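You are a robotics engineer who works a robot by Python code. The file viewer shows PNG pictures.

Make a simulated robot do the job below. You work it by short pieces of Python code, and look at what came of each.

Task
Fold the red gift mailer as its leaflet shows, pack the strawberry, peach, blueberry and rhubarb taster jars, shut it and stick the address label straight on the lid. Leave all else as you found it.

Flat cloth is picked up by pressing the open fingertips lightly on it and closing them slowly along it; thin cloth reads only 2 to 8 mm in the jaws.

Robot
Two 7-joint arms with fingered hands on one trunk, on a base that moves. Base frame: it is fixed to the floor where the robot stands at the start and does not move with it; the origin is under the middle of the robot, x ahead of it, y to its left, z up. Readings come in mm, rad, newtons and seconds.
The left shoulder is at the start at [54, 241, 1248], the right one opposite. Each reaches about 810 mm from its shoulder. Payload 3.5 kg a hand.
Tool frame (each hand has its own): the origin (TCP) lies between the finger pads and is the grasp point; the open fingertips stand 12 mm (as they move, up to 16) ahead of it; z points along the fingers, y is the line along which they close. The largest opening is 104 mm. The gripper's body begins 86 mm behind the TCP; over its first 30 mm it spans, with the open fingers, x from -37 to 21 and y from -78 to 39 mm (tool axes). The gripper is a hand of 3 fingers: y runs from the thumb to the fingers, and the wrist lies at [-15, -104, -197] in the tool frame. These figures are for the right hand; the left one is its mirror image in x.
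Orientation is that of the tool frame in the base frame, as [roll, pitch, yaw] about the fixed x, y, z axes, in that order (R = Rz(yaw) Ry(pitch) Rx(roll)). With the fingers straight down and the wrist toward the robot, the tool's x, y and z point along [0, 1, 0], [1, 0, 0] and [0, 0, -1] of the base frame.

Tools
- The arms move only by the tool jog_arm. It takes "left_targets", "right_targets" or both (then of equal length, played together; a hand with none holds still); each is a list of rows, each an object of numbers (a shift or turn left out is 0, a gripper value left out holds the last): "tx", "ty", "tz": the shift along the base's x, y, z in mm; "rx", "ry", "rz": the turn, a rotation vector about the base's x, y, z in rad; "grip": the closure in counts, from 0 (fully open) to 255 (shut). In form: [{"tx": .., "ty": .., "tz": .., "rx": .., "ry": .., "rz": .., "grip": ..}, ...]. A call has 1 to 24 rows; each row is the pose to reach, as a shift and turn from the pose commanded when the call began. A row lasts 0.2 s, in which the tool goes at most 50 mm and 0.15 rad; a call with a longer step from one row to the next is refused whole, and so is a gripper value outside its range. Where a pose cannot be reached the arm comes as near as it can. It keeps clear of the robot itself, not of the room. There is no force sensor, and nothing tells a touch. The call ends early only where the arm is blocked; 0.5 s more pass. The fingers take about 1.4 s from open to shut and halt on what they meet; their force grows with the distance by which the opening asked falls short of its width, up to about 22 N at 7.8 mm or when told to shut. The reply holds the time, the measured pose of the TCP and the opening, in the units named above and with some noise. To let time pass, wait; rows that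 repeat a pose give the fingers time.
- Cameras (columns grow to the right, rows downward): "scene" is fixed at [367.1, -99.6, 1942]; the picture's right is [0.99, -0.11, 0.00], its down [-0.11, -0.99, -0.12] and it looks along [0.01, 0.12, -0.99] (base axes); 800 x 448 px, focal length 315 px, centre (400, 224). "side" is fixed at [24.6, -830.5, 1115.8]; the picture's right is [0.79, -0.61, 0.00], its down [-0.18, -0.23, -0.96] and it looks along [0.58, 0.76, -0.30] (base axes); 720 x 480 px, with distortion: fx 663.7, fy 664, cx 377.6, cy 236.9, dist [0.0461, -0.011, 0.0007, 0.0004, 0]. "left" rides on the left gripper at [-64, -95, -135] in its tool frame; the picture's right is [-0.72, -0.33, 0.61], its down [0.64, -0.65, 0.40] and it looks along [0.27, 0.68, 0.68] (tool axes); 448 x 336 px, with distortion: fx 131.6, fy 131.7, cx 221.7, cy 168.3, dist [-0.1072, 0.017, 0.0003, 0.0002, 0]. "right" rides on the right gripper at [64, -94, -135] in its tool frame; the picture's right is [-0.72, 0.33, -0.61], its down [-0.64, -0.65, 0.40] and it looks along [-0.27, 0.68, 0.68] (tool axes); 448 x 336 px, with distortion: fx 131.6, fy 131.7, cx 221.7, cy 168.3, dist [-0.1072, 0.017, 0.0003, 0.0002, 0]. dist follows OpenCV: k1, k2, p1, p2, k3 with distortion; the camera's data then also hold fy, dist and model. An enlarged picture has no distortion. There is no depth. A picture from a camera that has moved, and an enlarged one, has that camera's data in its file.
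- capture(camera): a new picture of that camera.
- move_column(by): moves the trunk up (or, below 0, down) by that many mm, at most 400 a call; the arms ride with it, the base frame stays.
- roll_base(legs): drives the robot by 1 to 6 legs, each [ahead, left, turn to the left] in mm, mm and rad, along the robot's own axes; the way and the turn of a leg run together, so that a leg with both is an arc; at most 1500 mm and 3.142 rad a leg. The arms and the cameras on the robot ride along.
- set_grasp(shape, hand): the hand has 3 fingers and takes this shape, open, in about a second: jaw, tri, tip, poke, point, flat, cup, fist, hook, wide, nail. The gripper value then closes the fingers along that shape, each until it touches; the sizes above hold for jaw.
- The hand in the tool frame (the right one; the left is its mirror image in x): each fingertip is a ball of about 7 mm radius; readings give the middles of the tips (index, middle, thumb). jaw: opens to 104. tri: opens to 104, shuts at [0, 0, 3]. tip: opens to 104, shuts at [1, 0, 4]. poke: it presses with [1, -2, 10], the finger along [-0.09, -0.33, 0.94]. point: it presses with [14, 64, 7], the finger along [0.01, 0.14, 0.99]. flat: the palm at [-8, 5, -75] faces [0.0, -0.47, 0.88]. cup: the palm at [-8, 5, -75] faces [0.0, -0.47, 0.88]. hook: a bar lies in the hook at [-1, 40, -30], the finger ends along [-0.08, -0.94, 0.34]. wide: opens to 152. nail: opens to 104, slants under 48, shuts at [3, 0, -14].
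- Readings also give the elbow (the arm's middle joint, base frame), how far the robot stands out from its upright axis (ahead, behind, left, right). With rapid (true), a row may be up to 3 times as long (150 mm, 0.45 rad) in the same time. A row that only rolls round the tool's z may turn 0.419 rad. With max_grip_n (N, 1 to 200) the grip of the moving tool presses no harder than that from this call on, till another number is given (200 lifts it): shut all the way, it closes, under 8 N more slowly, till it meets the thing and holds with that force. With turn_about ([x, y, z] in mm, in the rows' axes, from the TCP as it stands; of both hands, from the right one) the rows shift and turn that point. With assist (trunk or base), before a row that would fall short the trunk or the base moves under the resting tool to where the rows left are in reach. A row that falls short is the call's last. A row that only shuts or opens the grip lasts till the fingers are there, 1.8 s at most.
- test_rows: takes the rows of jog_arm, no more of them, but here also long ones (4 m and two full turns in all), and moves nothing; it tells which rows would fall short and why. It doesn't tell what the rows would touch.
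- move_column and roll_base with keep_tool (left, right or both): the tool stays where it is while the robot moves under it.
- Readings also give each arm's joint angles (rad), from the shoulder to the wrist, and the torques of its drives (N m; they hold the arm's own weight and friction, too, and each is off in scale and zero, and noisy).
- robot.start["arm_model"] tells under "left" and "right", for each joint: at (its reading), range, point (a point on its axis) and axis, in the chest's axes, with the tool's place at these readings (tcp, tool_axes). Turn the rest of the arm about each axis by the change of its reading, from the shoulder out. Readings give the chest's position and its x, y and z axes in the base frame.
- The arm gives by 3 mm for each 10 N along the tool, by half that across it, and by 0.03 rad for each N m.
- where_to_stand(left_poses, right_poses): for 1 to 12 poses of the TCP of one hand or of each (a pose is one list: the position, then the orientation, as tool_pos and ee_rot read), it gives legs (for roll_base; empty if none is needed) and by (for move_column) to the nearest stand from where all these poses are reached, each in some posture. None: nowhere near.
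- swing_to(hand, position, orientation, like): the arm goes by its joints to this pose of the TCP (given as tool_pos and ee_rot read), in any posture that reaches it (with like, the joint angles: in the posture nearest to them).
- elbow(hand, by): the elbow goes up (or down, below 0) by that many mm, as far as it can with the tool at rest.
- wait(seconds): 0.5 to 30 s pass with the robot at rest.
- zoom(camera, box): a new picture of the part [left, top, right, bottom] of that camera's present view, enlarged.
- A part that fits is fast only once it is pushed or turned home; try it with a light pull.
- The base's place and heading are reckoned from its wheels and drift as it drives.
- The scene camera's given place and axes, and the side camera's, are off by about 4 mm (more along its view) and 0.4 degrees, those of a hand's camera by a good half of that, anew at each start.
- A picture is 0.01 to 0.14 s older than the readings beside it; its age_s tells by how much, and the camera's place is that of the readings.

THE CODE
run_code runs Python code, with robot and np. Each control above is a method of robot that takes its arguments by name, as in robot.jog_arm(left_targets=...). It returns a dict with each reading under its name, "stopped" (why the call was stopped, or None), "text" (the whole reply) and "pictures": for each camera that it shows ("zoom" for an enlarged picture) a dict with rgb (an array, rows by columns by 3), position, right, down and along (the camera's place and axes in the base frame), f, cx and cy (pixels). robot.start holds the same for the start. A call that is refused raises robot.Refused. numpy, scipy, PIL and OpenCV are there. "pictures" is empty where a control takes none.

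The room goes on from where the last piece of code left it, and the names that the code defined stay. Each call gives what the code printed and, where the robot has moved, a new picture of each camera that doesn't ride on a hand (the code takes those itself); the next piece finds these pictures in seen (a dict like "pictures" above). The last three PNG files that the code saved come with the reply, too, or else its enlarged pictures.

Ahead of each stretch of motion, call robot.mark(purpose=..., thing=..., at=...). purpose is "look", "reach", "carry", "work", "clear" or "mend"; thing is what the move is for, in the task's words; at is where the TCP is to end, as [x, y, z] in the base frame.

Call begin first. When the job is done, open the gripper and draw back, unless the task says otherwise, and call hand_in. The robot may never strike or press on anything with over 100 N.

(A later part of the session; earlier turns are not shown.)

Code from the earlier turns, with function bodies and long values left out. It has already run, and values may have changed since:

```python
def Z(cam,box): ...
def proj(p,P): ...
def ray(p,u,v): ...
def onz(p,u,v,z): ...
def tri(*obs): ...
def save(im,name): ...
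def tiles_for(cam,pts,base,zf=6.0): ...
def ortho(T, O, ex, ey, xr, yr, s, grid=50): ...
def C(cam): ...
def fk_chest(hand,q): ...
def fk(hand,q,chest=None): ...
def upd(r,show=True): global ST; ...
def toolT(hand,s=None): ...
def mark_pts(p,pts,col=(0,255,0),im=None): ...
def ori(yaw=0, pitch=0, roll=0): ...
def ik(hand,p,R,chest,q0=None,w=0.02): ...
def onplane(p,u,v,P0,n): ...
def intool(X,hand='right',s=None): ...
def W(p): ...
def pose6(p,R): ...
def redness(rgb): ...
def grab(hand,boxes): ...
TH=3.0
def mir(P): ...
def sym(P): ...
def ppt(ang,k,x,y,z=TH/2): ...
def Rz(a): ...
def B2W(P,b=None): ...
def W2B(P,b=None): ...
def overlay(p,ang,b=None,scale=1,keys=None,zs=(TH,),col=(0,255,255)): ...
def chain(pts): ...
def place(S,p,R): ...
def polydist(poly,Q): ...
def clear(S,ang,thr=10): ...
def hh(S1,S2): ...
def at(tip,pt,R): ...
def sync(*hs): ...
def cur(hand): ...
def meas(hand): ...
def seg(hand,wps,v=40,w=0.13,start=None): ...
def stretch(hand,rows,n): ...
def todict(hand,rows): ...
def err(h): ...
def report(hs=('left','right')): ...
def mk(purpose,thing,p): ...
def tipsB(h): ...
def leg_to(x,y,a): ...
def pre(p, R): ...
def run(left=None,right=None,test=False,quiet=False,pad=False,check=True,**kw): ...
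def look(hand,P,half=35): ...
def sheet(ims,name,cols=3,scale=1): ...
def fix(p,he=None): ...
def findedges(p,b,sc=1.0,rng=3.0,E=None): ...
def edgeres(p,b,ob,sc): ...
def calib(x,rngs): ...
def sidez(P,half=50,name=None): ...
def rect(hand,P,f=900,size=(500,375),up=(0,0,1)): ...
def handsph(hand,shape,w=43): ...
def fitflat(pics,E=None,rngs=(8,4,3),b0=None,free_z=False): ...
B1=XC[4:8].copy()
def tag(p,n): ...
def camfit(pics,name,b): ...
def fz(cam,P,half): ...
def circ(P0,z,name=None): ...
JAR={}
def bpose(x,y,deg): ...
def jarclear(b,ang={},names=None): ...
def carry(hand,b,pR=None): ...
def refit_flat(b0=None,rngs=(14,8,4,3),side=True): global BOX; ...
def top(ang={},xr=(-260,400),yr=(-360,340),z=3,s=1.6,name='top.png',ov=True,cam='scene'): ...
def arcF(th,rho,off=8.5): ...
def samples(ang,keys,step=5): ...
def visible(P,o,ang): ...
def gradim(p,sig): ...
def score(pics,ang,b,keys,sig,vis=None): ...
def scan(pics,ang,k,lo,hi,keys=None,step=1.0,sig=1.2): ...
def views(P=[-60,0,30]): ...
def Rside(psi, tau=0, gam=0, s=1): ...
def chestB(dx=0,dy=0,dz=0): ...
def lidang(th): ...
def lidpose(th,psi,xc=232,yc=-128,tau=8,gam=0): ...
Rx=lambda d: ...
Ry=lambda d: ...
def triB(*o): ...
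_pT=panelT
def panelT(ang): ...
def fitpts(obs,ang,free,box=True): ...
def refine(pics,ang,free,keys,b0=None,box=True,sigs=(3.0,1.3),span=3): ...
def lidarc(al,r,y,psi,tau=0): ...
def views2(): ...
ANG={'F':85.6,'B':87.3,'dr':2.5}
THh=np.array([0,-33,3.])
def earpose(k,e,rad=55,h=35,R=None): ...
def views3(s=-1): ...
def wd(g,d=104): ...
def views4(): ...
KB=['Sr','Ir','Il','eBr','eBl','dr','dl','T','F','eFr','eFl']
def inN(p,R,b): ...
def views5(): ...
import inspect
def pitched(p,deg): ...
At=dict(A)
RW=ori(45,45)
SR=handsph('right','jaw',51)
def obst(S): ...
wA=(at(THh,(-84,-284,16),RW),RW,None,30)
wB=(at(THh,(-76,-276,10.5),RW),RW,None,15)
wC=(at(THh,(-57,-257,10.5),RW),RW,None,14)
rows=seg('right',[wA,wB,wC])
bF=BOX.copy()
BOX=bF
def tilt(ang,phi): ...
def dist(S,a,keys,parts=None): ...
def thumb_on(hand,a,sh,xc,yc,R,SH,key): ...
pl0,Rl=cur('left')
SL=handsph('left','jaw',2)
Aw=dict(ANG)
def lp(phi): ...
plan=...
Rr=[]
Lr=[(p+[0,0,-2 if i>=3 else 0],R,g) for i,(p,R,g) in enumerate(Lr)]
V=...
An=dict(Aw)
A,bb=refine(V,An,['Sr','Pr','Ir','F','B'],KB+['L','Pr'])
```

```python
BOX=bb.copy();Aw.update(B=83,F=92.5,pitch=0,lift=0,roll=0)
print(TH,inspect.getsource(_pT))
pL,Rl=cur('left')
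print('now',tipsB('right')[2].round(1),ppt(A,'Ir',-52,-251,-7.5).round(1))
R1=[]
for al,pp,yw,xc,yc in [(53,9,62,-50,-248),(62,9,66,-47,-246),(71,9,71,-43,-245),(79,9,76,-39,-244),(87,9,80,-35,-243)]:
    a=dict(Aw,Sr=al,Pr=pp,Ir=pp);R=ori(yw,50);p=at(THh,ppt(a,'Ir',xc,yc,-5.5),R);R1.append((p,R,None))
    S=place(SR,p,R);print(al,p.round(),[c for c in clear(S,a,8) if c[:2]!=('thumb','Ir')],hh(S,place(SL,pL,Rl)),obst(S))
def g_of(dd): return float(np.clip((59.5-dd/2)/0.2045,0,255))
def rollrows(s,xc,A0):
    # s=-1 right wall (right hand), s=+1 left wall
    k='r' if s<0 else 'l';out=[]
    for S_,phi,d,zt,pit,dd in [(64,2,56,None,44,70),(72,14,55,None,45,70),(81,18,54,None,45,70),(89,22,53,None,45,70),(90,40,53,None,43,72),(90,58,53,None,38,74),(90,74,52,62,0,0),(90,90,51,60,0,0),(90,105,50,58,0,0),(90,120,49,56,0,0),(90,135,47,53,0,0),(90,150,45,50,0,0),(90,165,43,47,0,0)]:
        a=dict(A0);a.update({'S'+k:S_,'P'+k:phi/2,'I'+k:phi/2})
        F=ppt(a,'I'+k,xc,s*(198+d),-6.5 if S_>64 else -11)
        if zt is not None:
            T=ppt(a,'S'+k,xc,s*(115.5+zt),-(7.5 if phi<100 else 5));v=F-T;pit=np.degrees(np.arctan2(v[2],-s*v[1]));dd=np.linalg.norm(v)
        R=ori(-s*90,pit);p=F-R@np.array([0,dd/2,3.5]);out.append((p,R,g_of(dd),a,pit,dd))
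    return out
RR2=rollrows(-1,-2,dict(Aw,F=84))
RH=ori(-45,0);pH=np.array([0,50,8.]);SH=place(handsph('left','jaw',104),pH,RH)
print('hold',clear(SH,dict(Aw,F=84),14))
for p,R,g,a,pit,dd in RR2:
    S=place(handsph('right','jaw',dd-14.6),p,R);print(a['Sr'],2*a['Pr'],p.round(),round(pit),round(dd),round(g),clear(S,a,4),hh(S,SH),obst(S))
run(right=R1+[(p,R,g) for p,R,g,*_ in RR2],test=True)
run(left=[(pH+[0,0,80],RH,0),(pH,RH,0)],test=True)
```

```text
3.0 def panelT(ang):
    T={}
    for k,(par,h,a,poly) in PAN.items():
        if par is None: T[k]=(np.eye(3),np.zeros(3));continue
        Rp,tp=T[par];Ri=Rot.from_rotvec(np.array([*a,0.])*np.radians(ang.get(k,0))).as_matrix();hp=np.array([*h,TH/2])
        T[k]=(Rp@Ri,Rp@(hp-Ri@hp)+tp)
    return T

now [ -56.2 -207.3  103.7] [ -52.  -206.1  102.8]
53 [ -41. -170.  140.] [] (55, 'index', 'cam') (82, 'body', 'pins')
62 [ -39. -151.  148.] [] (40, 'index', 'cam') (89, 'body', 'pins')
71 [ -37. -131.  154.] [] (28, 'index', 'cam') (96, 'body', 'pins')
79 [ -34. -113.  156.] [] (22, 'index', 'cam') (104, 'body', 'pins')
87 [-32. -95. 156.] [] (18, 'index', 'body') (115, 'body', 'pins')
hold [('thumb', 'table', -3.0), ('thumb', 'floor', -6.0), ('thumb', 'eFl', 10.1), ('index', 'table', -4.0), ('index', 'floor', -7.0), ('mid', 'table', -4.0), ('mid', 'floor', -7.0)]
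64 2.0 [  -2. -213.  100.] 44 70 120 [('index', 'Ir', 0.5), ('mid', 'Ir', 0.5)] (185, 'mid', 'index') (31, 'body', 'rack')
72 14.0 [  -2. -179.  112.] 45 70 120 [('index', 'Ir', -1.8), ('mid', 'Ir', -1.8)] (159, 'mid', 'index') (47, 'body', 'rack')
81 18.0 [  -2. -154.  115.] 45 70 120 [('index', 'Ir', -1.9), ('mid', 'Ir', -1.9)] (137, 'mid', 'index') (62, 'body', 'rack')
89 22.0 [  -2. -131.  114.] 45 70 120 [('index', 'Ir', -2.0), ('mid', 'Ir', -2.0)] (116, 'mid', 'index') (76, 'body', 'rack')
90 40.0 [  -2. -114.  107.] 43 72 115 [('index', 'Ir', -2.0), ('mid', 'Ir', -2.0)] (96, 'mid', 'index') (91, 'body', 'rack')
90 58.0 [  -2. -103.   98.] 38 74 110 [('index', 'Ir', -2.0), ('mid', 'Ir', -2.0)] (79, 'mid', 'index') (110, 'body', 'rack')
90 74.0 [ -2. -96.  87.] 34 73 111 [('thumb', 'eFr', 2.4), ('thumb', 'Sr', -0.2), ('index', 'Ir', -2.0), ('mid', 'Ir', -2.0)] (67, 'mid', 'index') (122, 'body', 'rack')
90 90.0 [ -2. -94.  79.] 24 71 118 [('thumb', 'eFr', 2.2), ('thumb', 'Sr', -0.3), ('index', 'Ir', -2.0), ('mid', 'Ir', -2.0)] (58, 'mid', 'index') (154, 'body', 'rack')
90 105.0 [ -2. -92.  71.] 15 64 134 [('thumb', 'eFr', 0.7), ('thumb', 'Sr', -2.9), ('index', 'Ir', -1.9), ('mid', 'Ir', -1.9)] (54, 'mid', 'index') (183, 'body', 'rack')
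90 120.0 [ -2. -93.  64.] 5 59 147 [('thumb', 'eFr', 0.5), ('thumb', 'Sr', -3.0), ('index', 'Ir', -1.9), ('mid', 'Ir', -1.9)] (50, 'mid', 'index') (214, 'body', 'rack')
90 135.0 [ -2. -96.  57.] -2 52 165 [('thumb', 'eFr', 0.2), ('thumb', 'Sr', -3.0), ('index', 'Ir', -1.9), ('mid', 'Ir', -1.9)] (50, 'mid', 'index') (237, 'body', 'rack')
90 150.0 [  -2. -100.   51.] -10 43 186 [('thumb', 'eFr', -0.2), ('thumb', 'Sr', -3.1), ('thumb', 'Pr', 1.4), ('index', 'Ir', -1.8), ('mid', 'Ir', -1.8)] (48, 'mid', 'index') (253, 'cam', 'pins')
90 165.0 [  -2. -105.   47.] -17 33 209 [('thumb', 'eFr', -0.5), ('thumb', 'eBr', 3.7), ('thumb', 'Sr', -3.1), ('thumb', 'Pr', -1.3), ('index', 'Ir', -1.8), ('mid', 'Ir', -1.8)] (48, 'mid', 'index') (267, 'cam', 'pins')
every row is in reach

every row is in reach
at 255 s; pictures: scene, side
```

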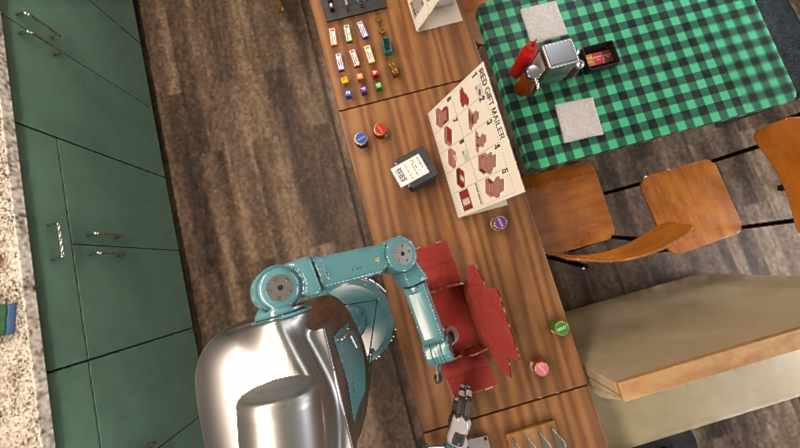

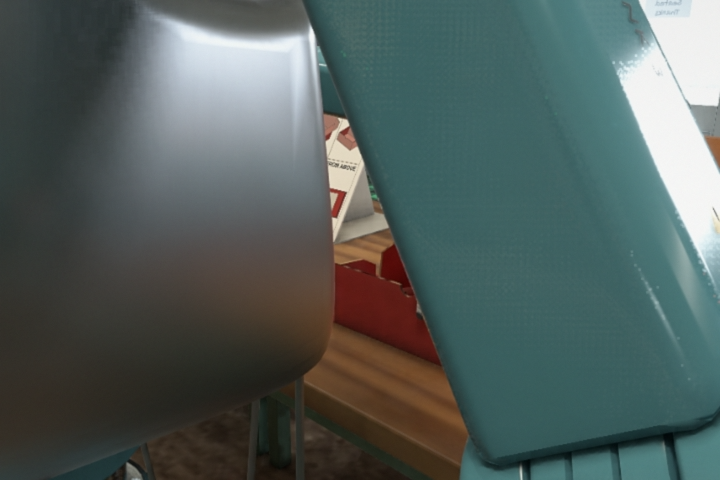

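```python
mk('work','red gift mailer, right end wall',R1[-1][0])
run(right=R1)
V=[rect('right',[0,-110,60],380,size=(720,480)),fz('scene',[0,-40,40],120),rect('left',[-20,-110,40],380,size=(720,480))]
An=dict(Aw);An.update(Sr=86,Pr=10,Ir=10,eFr=89,eBr=89)
A,bb=refine(V,An,['Sr','Pr','Ir','F','B'],KB+['L','Pr'])
sheet([overlay(p,A,bb) for p in V],'v.png',cols=2)
```

```text
t 257.0
right tcp [-33.6 -94.1 158.4] err [-1.9  1.1  2. ] [-0.1 -0.1  0.1] w 50.1 tips [[7.0, 33.5, 3.6], [-11.3, 31.7, 4.0], [-0.2, -33.3, 4.3]] tq [6.9, 4.25, 3.29, 4.27, 0.75, 0.11, 0.05]
{'Sr': 84.9, 'Pr': 11.2, 'Ir': 10.9, 'F': 93.4, 'B': 82.6} move [0.8 0.2 0. ] 0.0 score 780
at 257 s; pictures: scene, side, v.png
```

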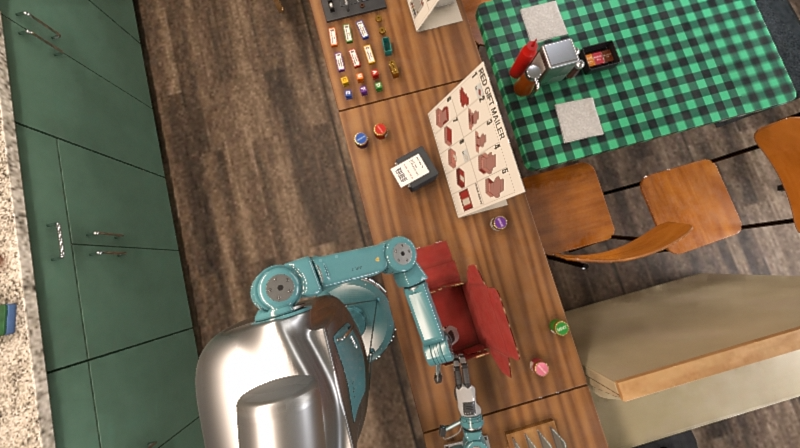

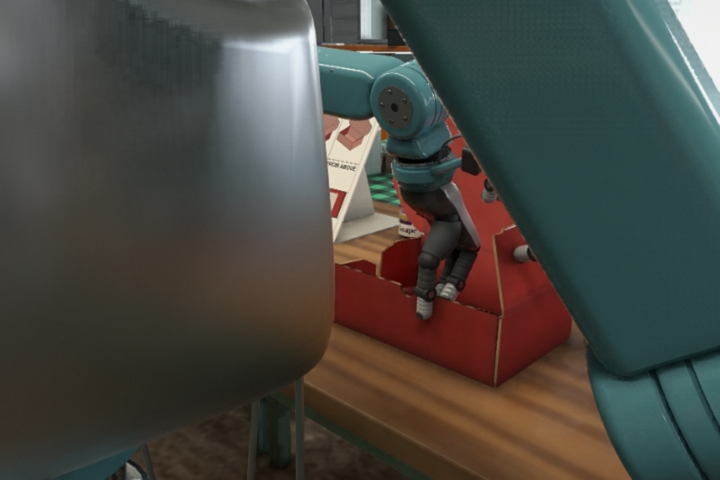

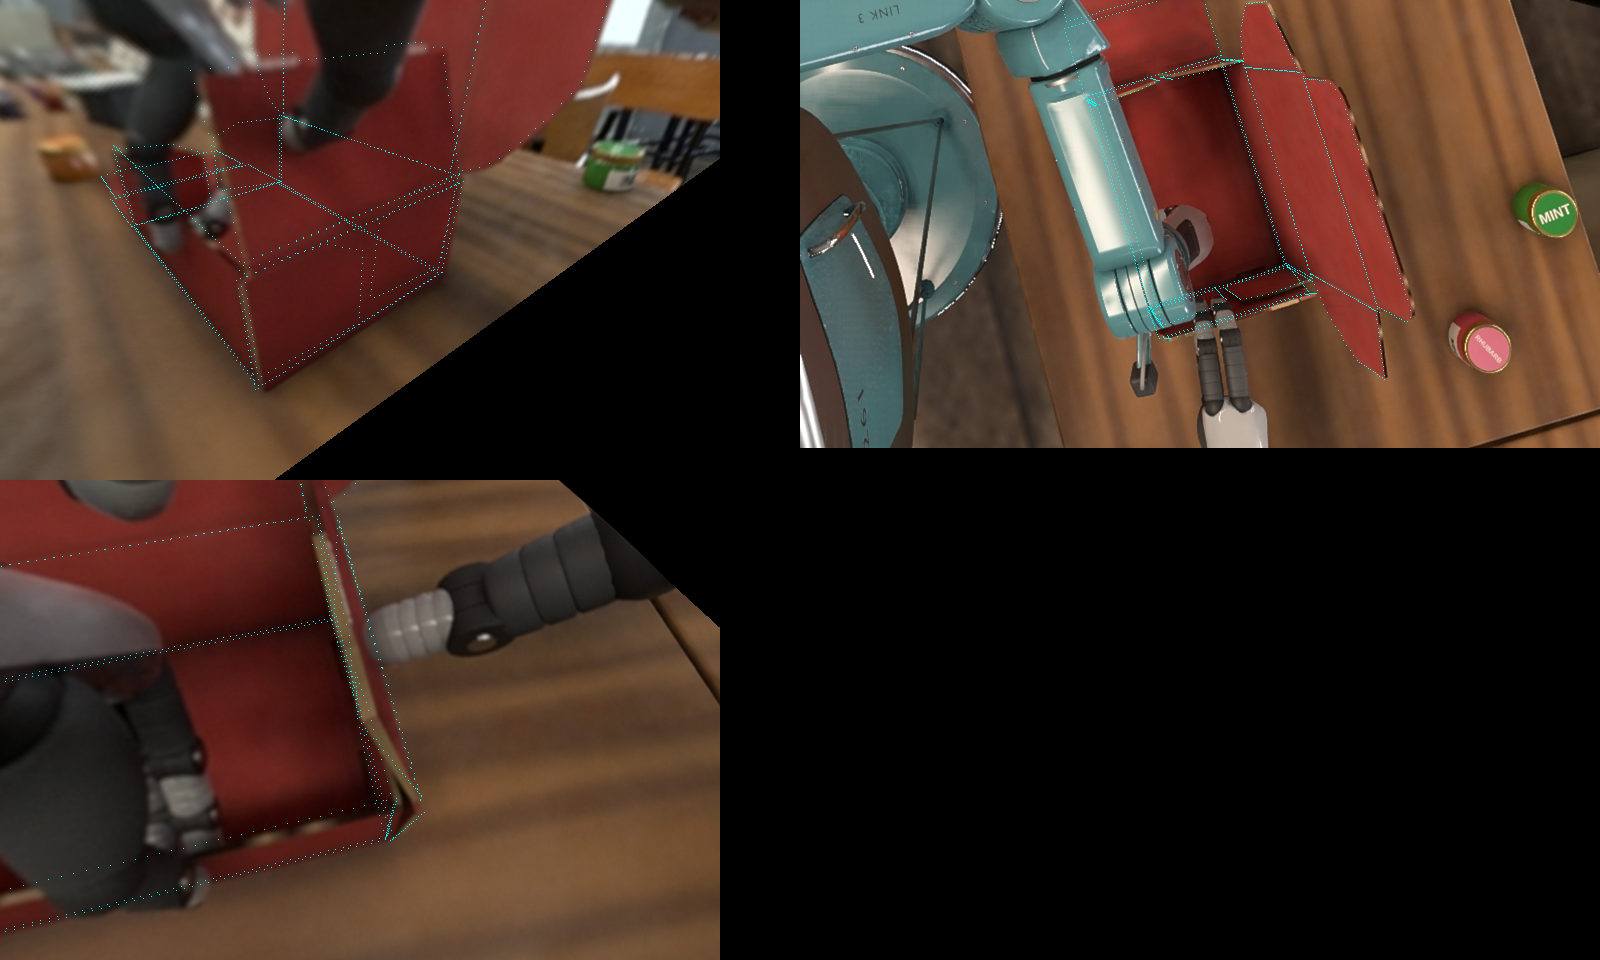

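```python
BOX=bb.copy()
Rr=[]
for al,pp,yw,xc,yc,gp in [(78,8,82,-31,-243,6),(70,4,85,-26,-244,7),(61,0,88,-20,-245,8),(58,0,90,-14,-246,22)]:
    a=dict(Aw,Sr=al,Pr=pp,Ir=pp);R=ori(yw,48);Rr.append((at(THh,ppt(a,'Ir',xc,yc,-gp),R),R,None))
a60=dict(Aw,F=84,Sr=60,Pr=0.5,Ir=0.5)
Rq=ori(90,45);Fo=np.array([0,35,3.5])
pPre=ppt(a60,'Ir',-2,-256,-24)-Rq@Fo
pOv=ppt(a60,'Ir',-4,-285,-24)-Rq@Fo
Rr+=seg('right',[(pOv,Rq,120,25),(pPre,Rq,120,15)],start=Rr[-1][:2])
for p,R,g in Rr[2:]:
    S=place(handsph('right','jaw',55),p,R);print(p.round(),clear(S,a60,12),obst(S))
pL,Rl=cur('left')
Lr=[(pL,Rl,None)]*3+[(pL+[0,0,2],Rl,170)]
Lr+=seg('left',[(pL+[2,2,22],ori(-5,-22),90,22),(pL+[8,10,52],ori(-14,-16),0,30),([-22,28,104],ori(-32,-6),0,35),([0,50,70],RH,0,35),(pH+[0,0,14],RH,0,25),(pH,RH,0,14)],w=0.14,start=Lr[-1][:2])
for i,(p,R,g) in enumerate(Lr[3:]):
    w=min(104,15*(i+1));S=place(handsph('left','jaw',w),p,R);print(p.round(),w,clear(S,a60,8))
print(len(Lr),len(Rr))
run(left=Lr,right=Rr,pad=True,test=True)
```

```text
[ -19. -167.  137.] [('thumb', 'Ir', 0.3)] (75, 'body', 'rack')
[ -14. -185.  126.] [] (53, 'body', 'rack')
[ -11. -206.  122.] [('index', 'Ir', 5.7), ('mid', 'Ir', 5.7)] (45, 'body', 'rack')
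[  -7. -227.  118.] [('index', 'Ir', 0.1), ('mid', 'Ir', 0.1)] (40, 'body', 'rack')
[  -4. -248.  114.] [] (39, 'body', 'rack')
[  -3. -241.  102.] [] (29, 'body', 'rack')
[  -2. -234.   89.] [] (20, 'body', 'rack')
[-69. -27.  54.] 15 [('thumb', 'F', -8.2)]
[-67. -25.  74.] 30 [('thumb', 'F', -3.8)]
[-64. -21.  89.] 45 []
[-61. -17. 104.] 60 []
[-48.  -2. 104.] 75 []
[-35.  13. 104.] 90 []
[-22.  28. 104.] 104 []
[-11.  39.  87.] 104 []
[ 0. 50. 70.] 104 []
[ 0. 50. 46.] 104 []
[ 0. 50. 22.] 104 [('index', 'floor', 7.0), ('mid', 'floor', 7.0)]
[ 0. 50.  8.] 104 [('thumb', 'table', -3.0), ('thumb', 'floor', -6.0), ('index', 'table', -4.0), ('index', 'floor', -7.0), ('mid', 'table', -4.0), ('mid', 'floor', -7.0)]
15 9
every row is in reach
at 257 s; pictures: scene, side
```

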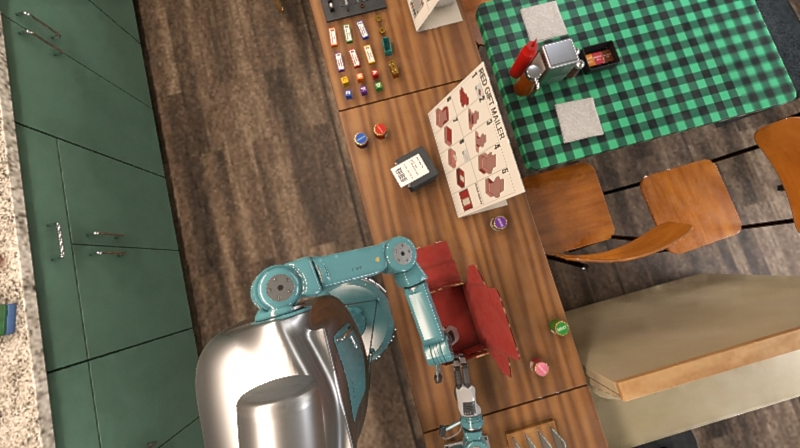

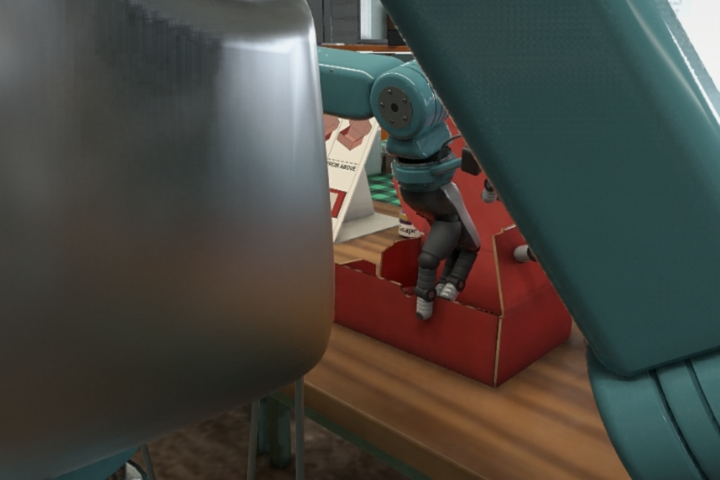

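```python
Rr=[]
for al,pp,yw,xc,yc,gp in [(78,8,80,-31,-243,6),(70,4,81,-26,-246,7),(61,0,81,-22,-252,8),(58,0,81,-18,-260,22)]:
    a=dict(Aw,Sr=al,Pr=pp,Ir=pp);R=ori(yw,48);Rr.append((at(THh,ppt(a,'Ir',xc,yc,-gp),R),R,None))
Rq=ori(81,41)
pPre=ppt(a60,'Ir',-4,-259,-23)-Rq@Fo
pOv=ppt(a60,'Ir',-6,-293,-12)-Rq@Fo
Rr+=seg('right',[(pOv,Rq,120,28),(pOv*0.6+pPre*0.4+[0,-8,0],Rq,120,25),(pPre,Rq,120,15)],start=Rr[-1][:2])
for p,R,g in Rr[2:]:
    S=place(handsph('right','jaw',55),p,R);print(p.round(),clear(S,a60,12),obst(S))
Lr=Lr[:3]+[(pL+[0,0,1],Rl,170)]+Lr[3:]
mk('reach','red gift mailer, right inner wall and floor',pPre)
run(left=Lr,right=Rr,pad=True)
V=[rect('right',[0,-120,60],380,size=(720,480)),fz('scene',[0,-40,40],120),rect('left',[0,-110,40],380,size=(720,480)),fz('side',[0,-60,60],170)]
A,bb=refine(V[:3],a60,['Sr','Pr','F','B','eFr','eBr'],KB+['L','Pr'])
sheet([overlay(p,A,bb) for p in V],'v.png',cols=2)
```

```text
[ -19. -170.  143.] [('thumb', 'Ir', 0.3)] (78, 'body', 'pins')
[ -15. -192.  138.] [] (70, 'body', 'pins')
[ -13. -218.  134.] [('index', 'Ir', 9.7), ('mid', 'Ir', 9.7)] (78, 'body', 'pins')
[ -10. -243.  129.] [] (74, 'cam', 'pins')
[ -10. -248.  115.] [] (60, 'cam', 'pins')
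[  -9. -242.  105.] [] (52, 'cam', 'pins')
[  -8. -236.   94.] [('index', 'Ir', 9.5)] (46, 'cam', 'pins')
t 260.7
left tcp [-0.2 49.9 12.7] err [-0.2 -0.1  4.7] [-0.4 -0.5  0. ] w 97.2 tips [[-6.1, 57.1, 3.1], [10.8, 58.0, 3.3], [0.2, -59.7, 1.6]] tq [10.85, 0.63, 2.24, 1.44, 0.13, -0.08, 0.03]
right tcp [ -10.2 -234.9   95.1] err [-1.7  1.2  0.9] [-0.  -0.1  0.1] w 53.9 tips [[6.7, 35.7, 4.0], [-11.4, 34.5, 4.1], [0.1, -35.0, 3.5]] tq [8.58, 6.78, 3.43, 3.25, 0.88, -0.21, 0.1]
{'Sr': 60.2, 'Pr': 1.4, 'F': 86.6, 'B': 81.0, 'eFr': 90.2, 'eBr': 83.9} move [1.5 2.4 0. ] -2.0 score 638
at 263 s; pictures: scene, side, v.png
```

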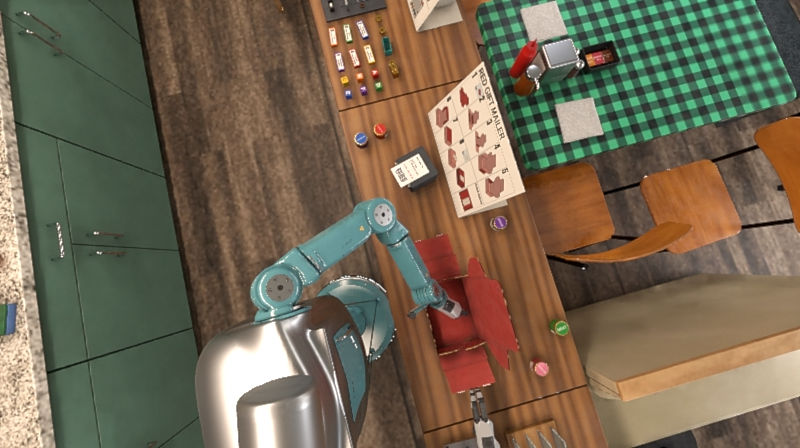

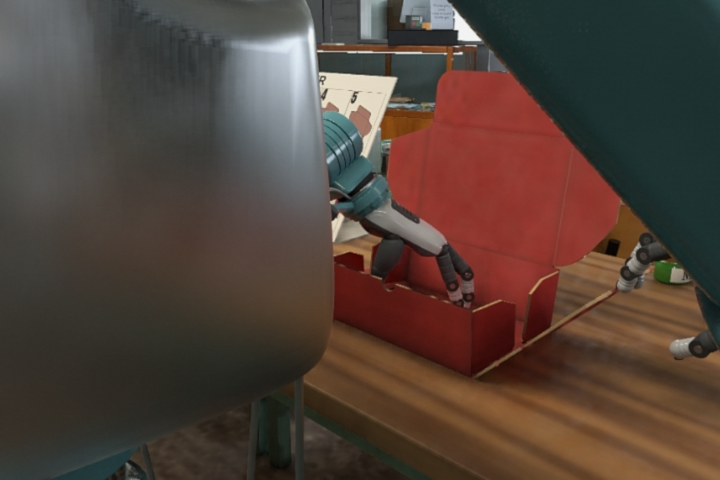

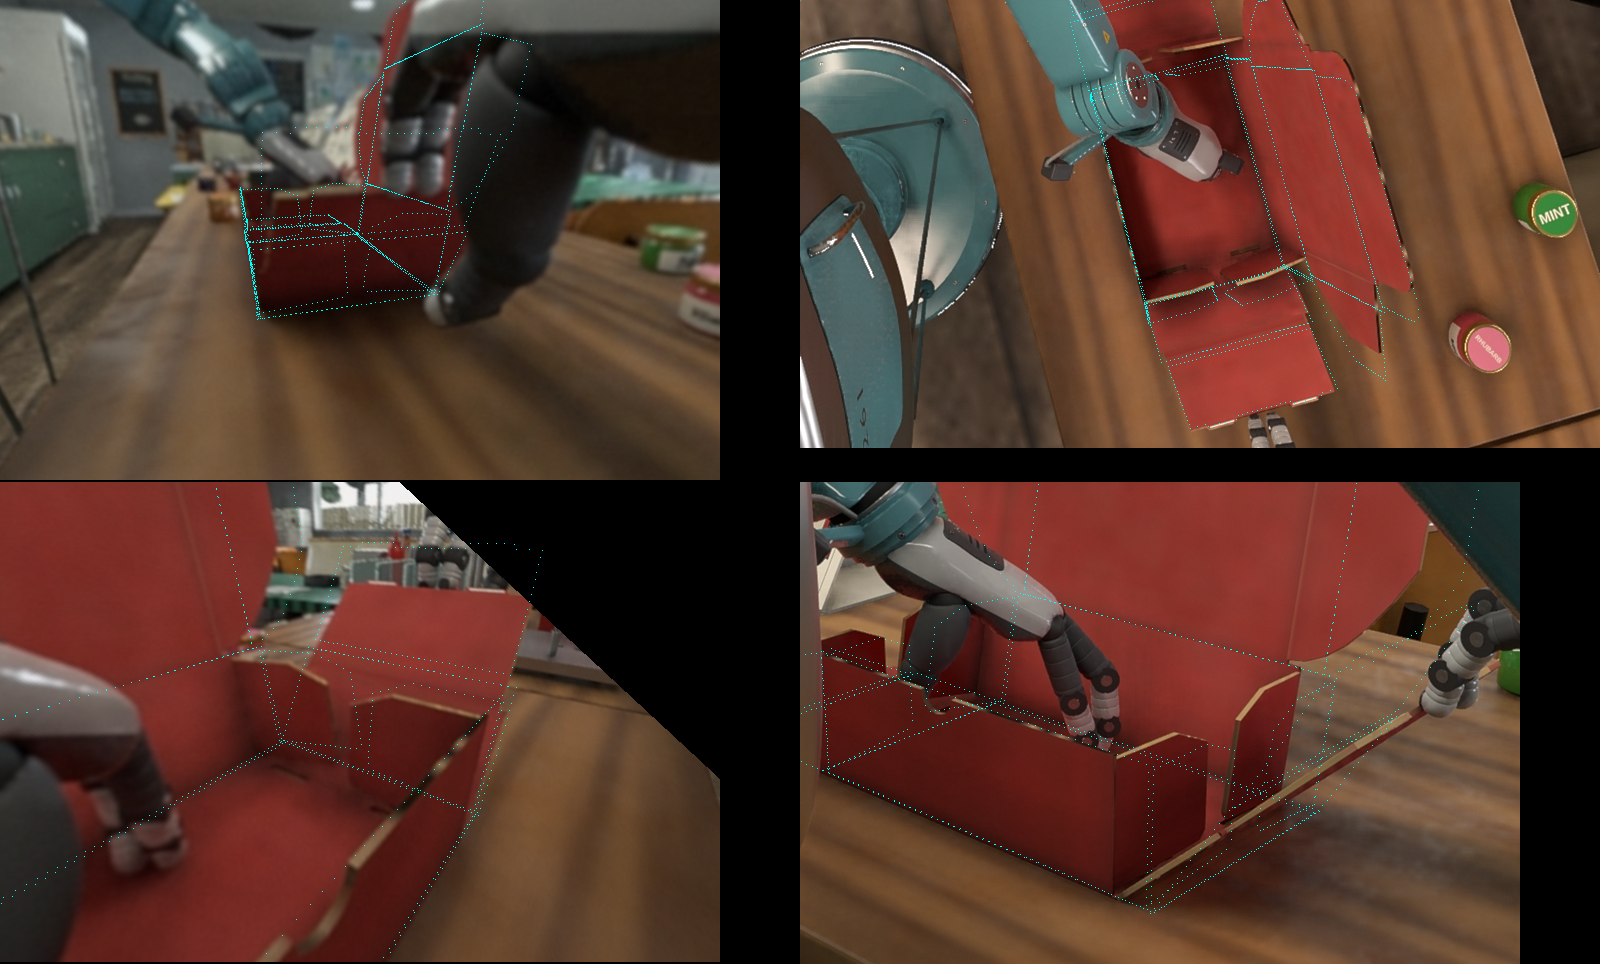

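```python
b0=BOX.copy();b0[:3]=B2W([0,22,0])
An=dict(a60,Sr=45)
A,bb=refine(V,An,['Sr','Pr','Ir','F','B','eFr','eBr'],KB+['L','Pr'],b0=b0,span=4)
A,bb=refine(V,A,['Sr','Pr','Ir','F','B','eFr','eBr','eBl'],KB+['L','Pr'],b0=bb)
sheet([overlay(p,A,bb) for p in V],'v.png',cols=2)
pj=W2B(JAR['peach']);print(pj,jarclear(bb,A,['peach']))
z=rect('right',pj,900);z2=fz('scene',pj,40);z3=rect('left',pj,500)
sheet([mark_pts(q,[pj,pj*[1,1,0]]) for q in(z,z2,z3)],'p.png',cols=3)
```

```text
{'Sr': 44.0, 'Pr': 1.6, 'Ir': 0.5, 'F': 88.1, 'B': 81.5, 'eFr': 86.7, 'eBr': 84.2} move [ 3.  24.8  0. ] -1.7 score 1393
{'Sr': 43.8, 'Pr': 1.9, 'Ir': 0.6, 'F': 88.2, 'B': 81.5, 'eFr': 87.1, 'eBr': 84.3, 'eBl': 88.3} move [ 3.2 24.8  0. ] -1.8 score 1367
[-93.98366605 308.09738428  40.05953567] {'peach': 11.4}
at 267 s; pictures: v.png
```

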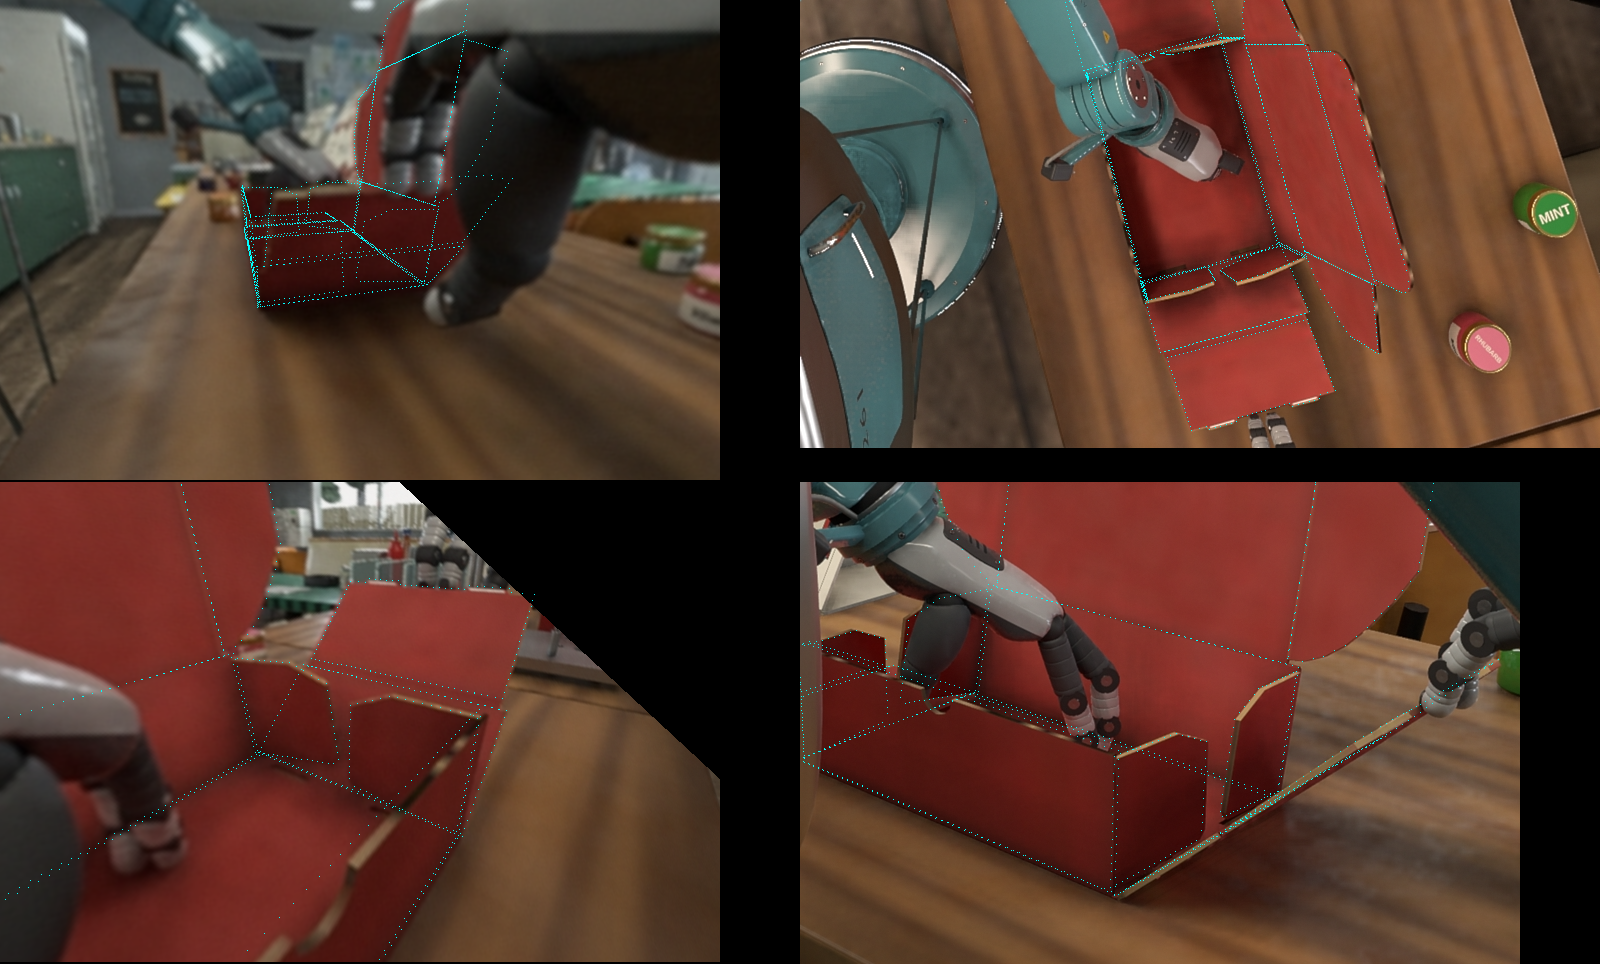

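```python
BOX=bb.copy();Aw.update({k:float(v) for k,v in A.items()})
print(tipsB('right').round(1),ppt(Aw,'Ir',0,-271).round(1),tipsB('left').round(1))
pR,Rq=cur('right');pL,Rl=cur('left')
Rq2=ori(86,38)
pPre=np.array([-4,-243,88])-Rq2@Fo
Rr=seg('right',[(pR+[0,-15,1],Rq,None,15),(pPre,Rq2,120,14)])
for p,R,g in Rr:
    S=place(handsph('right','jaw',55),p,R);print(p.round(),clear(S,Aw,12),obst(S))
pH=np.array([0,50,7.]);RH=ori(-45,0)
Lr=[(pL,Rl,None)]+seg('left',[(pL+[0,2,13],Rl,None,15),(pH+[0,-2,14],RH,None,25),(pH,RH,None,15)])
mk('mend','red gift mailer, right inner wall and floor',pPre)
run(left=Lr,right=Rr,pad=True)
V=[rect('right',[0,-120,60],380,size=(720,480)),fz('scene',[0,-40,40],120),rect('left',[0,-110,40],380,size=(720,480)),fz('side',[0,-80,60],190)]
A,bb=refine(V,Aw,['Sr','Pr','Ir','F','B','eFr','eBr'],KB+['L','Pr'])
sheet([overlay(p,A,bb) for p in V],'v.png',cols=2)
```

```text
[[  -8.5 -229.8  115.5]
 [   9.4 -232.9  114.6]
 [  -8.5 -283.9   69.5]] [   0.  -225.3  111.6] [[ 33.3 -18.6  10.2]
 [ 45.6  -6.9  10. ]
 [-47.5  65.9  10.4]]
[  -4. -269.   95.] [('index', 'Ir', 5.4), ('mid', 'Ir', 7.5)] (43, 'cam', 'pins')
[  -4. -276.   95.] [] (40, 'cam', 'pins')
[  -5. -274.   82.] [] (32, 'cam', 'pins')
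[  -6. -273.   69.] [('index', 'Ir', 11.5)] (24, 'cam', 'pins')
t 268.9
left tcp [ 0.3 50.2 12.1] err [0.3 0.2 5.1] [-0.8 -0.8 -0.2] w 97.1 tips [[-6.1, 57.1, 3.1], [10.9, 57.8, 2.5], [0.2, -59.7, 1.6]] tq [10.62, 0.76, 2.21, 1.16, 0.09, -0.17, 0.02]
right tcp [  -7.3 -271.2   70. ] err [-1.2  1.4  0.7] [-0.1 -0.1  0.1] w 54.6 tips [[6.7, 35.7, 4.0], [-11.4, 34.5, 4.1], [0.1, -35.0, 3.5]] tq [8.47, 7.33, 3.24, 3.41, 0.86, -0.21, 0.16]
{'Sr': 44.0, 'Pr': 1.7, 'Ir': 0.3, 'F': 88.6, 'B': 81.3, 'eFr': 87.0, 'eBr': 84.0} move [-0.6 -0.6  0. ] 0.1 score 1352
at 271 s; pictures: scene, side, v.png
```

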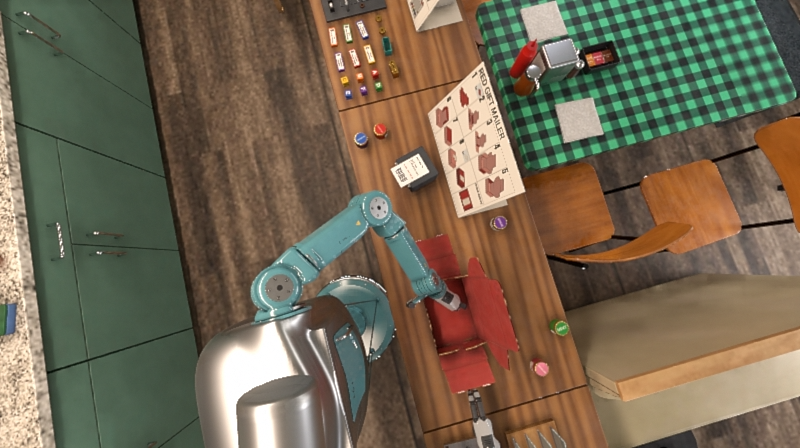

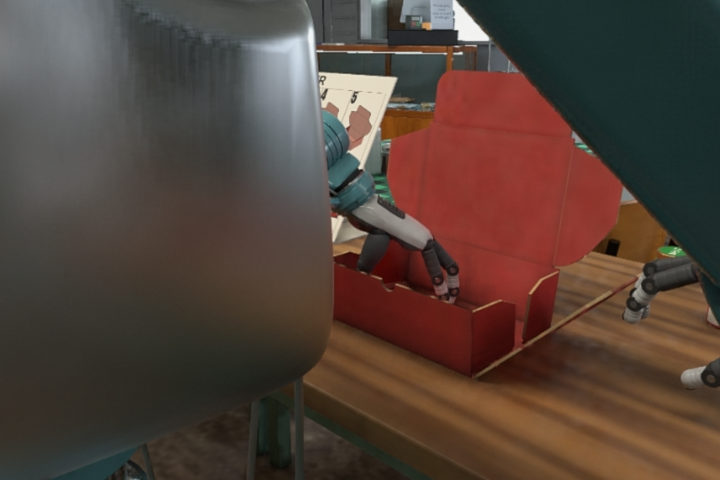

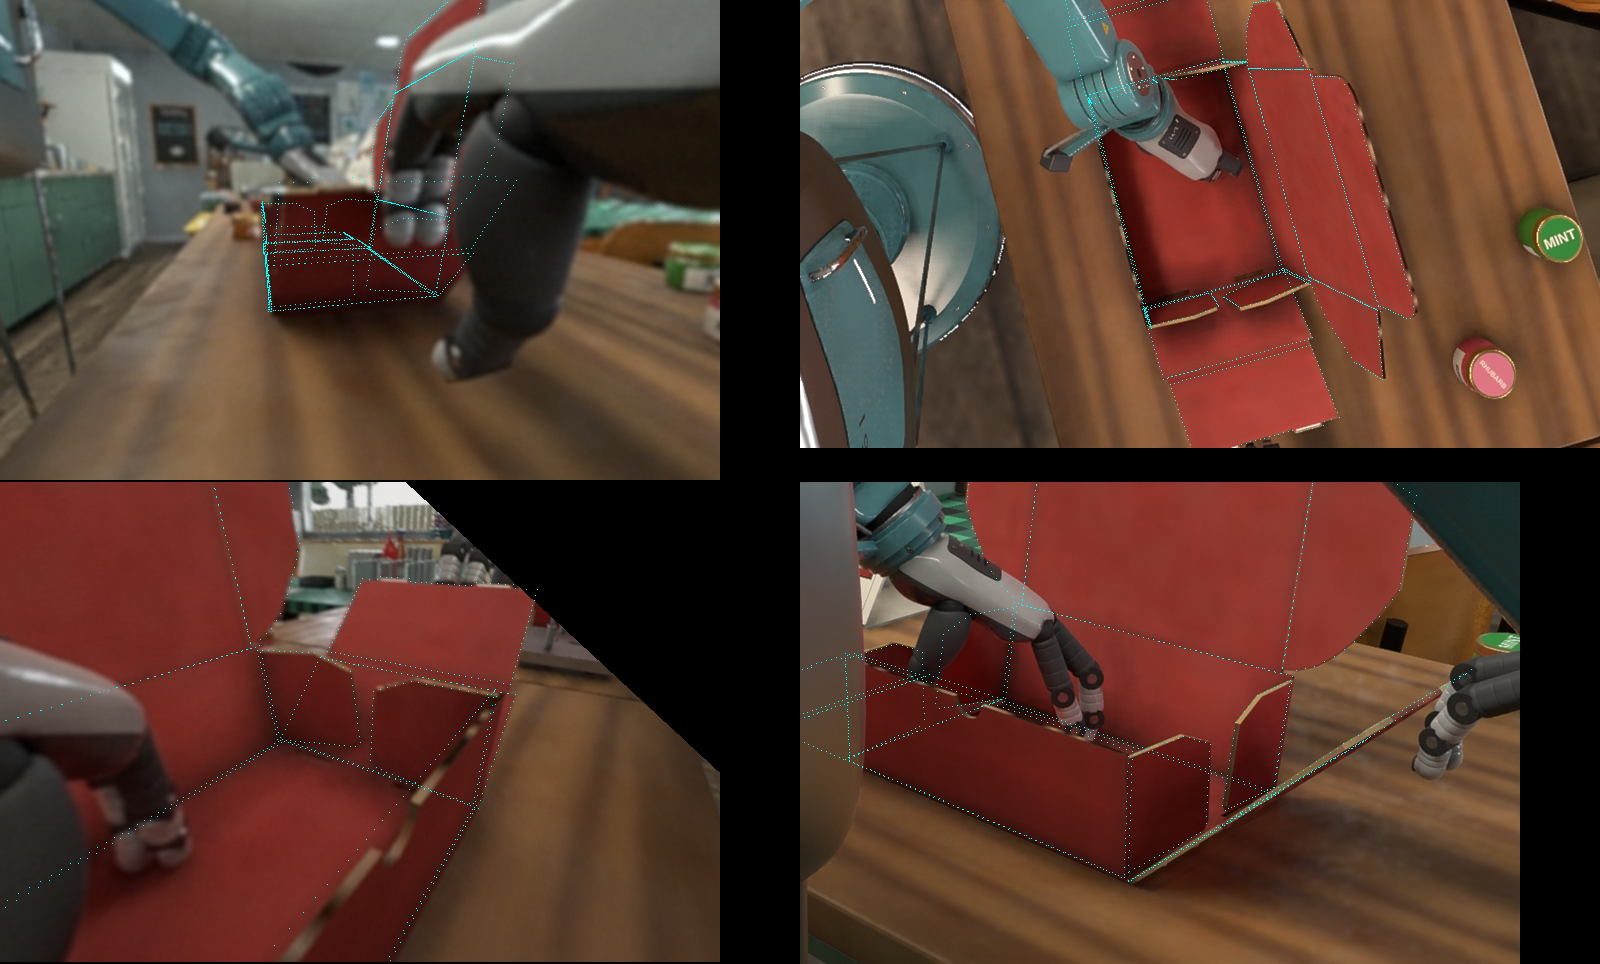

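```python
BOX=bb.copy();Aw.update({k:float(v) for k,v in A.items()})
def fing_on(hand,a,key,xc,yc,R,dd,tol=-1.5):
    SH_=handsph(hand,'jaw',dd-14.6);Fo=np.array([0,dd/2,3.5]);g=6.0
    f=lambda g:dist(place(SH_,ppt(a,key,xc,yc,-g)-R@Fo,R),a,[key],['index','mid'])
    while f(g)<tol and g<40:g+=0.5
    return ppt(a,key,xc,yc,-g)-R@Fo,g
def rollrows(s,xc,A0,plan):
    k='r' if s<0 else 'l';hand='right' if s<0 else 'left';out=[]
    for S_,phi,d,zt,pit,dd in plan:
        a=dict(A0);a.update({'S'+k:S_,'P'+k:phi/2,'I'+k:phi/2})
        if zt is not None:
            F=ppt(a,'I'+k,xc,s*(198+d),-5.5)
            T=ppt(a,'S'+k,xc,s*(115.5+zt),-(7 if phi<100 else 4.5));v=F-T;pit=np.degrees(np.arctan2(v[2],-s*v[1]));dd=np.linalg.norm(v)
            R=ori(-s*90,pit);p=F-R@np.array([0,dd/2,3.5])
        else:
            R=ori(-s*90,pit);p,g=fing_on(hand,a,'I'+k,xc,s*(198+d),R,dd,-2.5)
        out.append((p,R,g_of(dd),a,pit,dd))
    return out
PL=[(44,3,57,None,39,70),(48,12,58,None,41,70),(56,18,57,None,43,70),(65,20,56,None,45,70),(74,21,55,None,45,70),(82,23,54,None,45,70),(89,28,53,None,45,70),(90,43,53,None,43,72),(90,58,53,None,39,74),(90,74,52,62,0,0),(90,88,51,61,0,0),(90,101,50,59,0,0),(90,114,49,57,0,0),(90,127,48,55,0,0),(90,140,47,52,0,0),(90,153,45,49,0,0),(90,166,43,46,0,0)]
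RR2=rollrows(-1,-2,dict(Aw,eBr=89,eFr=89),PL)
SH=place(handsph('left','jaw',104),*cur('left'))
for p,R,g,a,pit,dd in RR2:
    S=place(handsph('right','jaw',dd-14.6),p,R);print(a['Sr'],2*a['Pr'],p.round(),round(pit),round(dd),round(g),hh(S,SH),obst(S))
mk('work','red gift mailer, right inner wall',RR2[10][0])
run(right=[r[:3] for r in RR2[:11]])
V=[rect('right',[0,-100,60],380,size=(720,480)),fz('scene',[0,-40,40],120),rect('left',[0,-100,40],380,size=(720,480)),fz('side',[0,-60,60],170)]
A,bb=refine(V,RR2[10][3],['Sr','Pr','Ir','F','B'],KB+['L','Pr'])
sheet([overlay(p,A,bb) for p in V],'v.png',cols=2)
```

```text
44 3.0 [  -2. -257.   69.] 39 70 120 (217, 'mid', 'index') (24, 'cam', 'pins')
48 12.0 [  -2. -237.   88.] 41 70 120 (203, 'mid', 'index') (38, 'body', 'rack')
56 18.0 [  -2. -212.  102.] 43 70 120 (185, 'mid', 'index') (49, 'body', 'rack')
65 20.0 [  -2. -189.  110.] 45 70 120 (168, 'mid', 'index') (58, 'body', 'rack')
74 21.0 [  -2. -167.  114.] 45 70 120 (150, 'mid', 'index') (73, 'body', 'rack')
82 23.0 [  -2. -146.  115.] 45 70 120 (131, 'mid', 'index') (87, 'body', 'rack')
89 28.0 [  -2. -125.  112.] 45 70 120 (111, 'mid', 'index') (101, 'body', 'rack')
90 43.0 [  -2. -111.  105.] 43 72 115 (94, 'mid', 'index') (115, 'body', 'rack')
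90 58.0 [  -2. -102.   97.] 39 74 110 (80, 'mid', 'index') (129, 'body', 'rack')
90 74.0 [ -2. -96.  87.] 34 73 113 (67, 'mid', 'index') (145, 'body', 'rack')
90 88.0 [ -2. -93.  80.] 24 70 120 (60, 'mid', 'index') (175, 'body', 'rack')
90 101.0 [ -2. -92.  73.] 17 64 134 (56, 'mid', 'index') (199, 'body', 'rack')
90 114.0 [ -2. -92.  66.] 9 60 145 (53, 'mid', 'index') (225, 'body', 'rack')
90 127.0 [ -2. -94.  60.] 1 55 158 (51, 'mid', 'index') (250, 'body', 'rack')
90 140.0 [ -2. -97.  54.] -6 48 173 (49, 'mid', 'index') (270, 'cam', 'pins')
90 153.0 [  -2. -101.   50.] -12 40 193 (48, 'mid', 'index') (282, 'cam', 'pins')
90 166.0 [  -2. -106.   46.] -18 31 214 (49, 'mid', 'index') (291, 'cam', 'pins')
Traceback (most recent call last):
  File "code102", line 26, in <module>
    run(right=[r[:3] for r in RR2[:11]])
    ~~~^^^^^^^^^^^^^^^^^^^^^^^^^^^^^^^^^
  File "code17", line 15, in run
    r=robot.jog_arm(**{h+'_targets':todict(h,H[h][i:i+m]) for h in H},**kw);upd(r,False)
Refused: row 11 steps farther than a row can; nothing moved
at 271 s; pictures: scene, side
```

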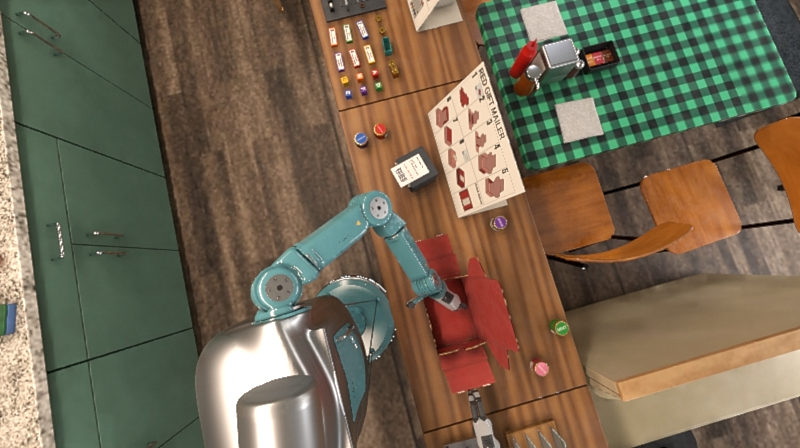

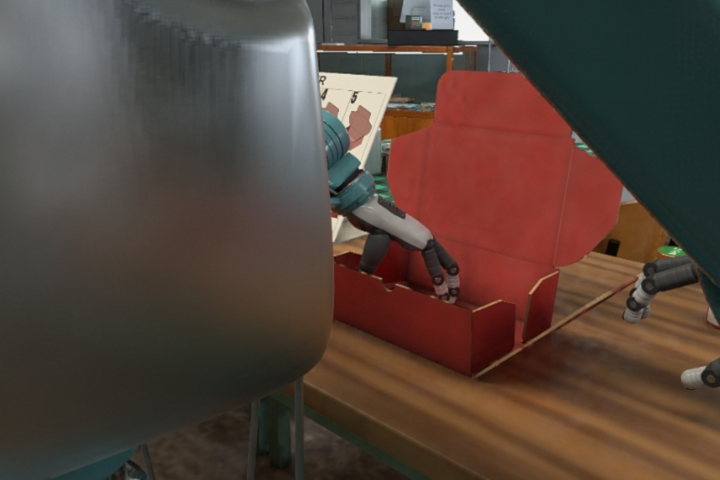

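```python
PL[7]=(90,43,53,None,43,70);PL[8]=(90,58,53,None,38,70);PL[9]=(90,74,52,66,0,0)
RR2=rollrows(-1,-2,dict(Aw,eBr=89,eFr=89),PL)
rows=seg('right',[(r[0],r[1],None) for r in RR2[:11]],v=30,w=0.14)
mk('work','red gift mailer, right inner wall',RR2[10][0])
run(right=rows)
V=[rect('right',[0,-100,60],380,size=(720,480)),fz('scene',[0,-40,40],120),rect('left',[0,-100,40],380,size=(720,480)),fz('side',[0,-60,60],170)]
A,bb=refine(V,RR2[10][3],['Sr','Pr','Ir','F','B'],KB+['L','Pr'])
sheet([overlay(p,A,bb) for p in V],'v.png',cols=2)
```

```text
t 273.5
right tcp [ -3.6 -93.2  82.1] err [-1.6  0.3  2.2] [ 0.2 -0.3  0.1] w 55.5 tips [[6.7, 35.7, 4.0], [-11.4, 34.5, 4.1], [0.1, -35.0, 3.5]] tq [9.29, 2.27, 3.59, 3.0, 0.49, 0.08, 0.05]
{'Sr': 92.4, 'Pr': 39.9, 'Ir': 44.2, 'F': 88.1, 'B': 82.3} move [ 0.6 -1.2  0. ] 0.1 score 988
at 274 s; pictures: scene, side, v.png
```

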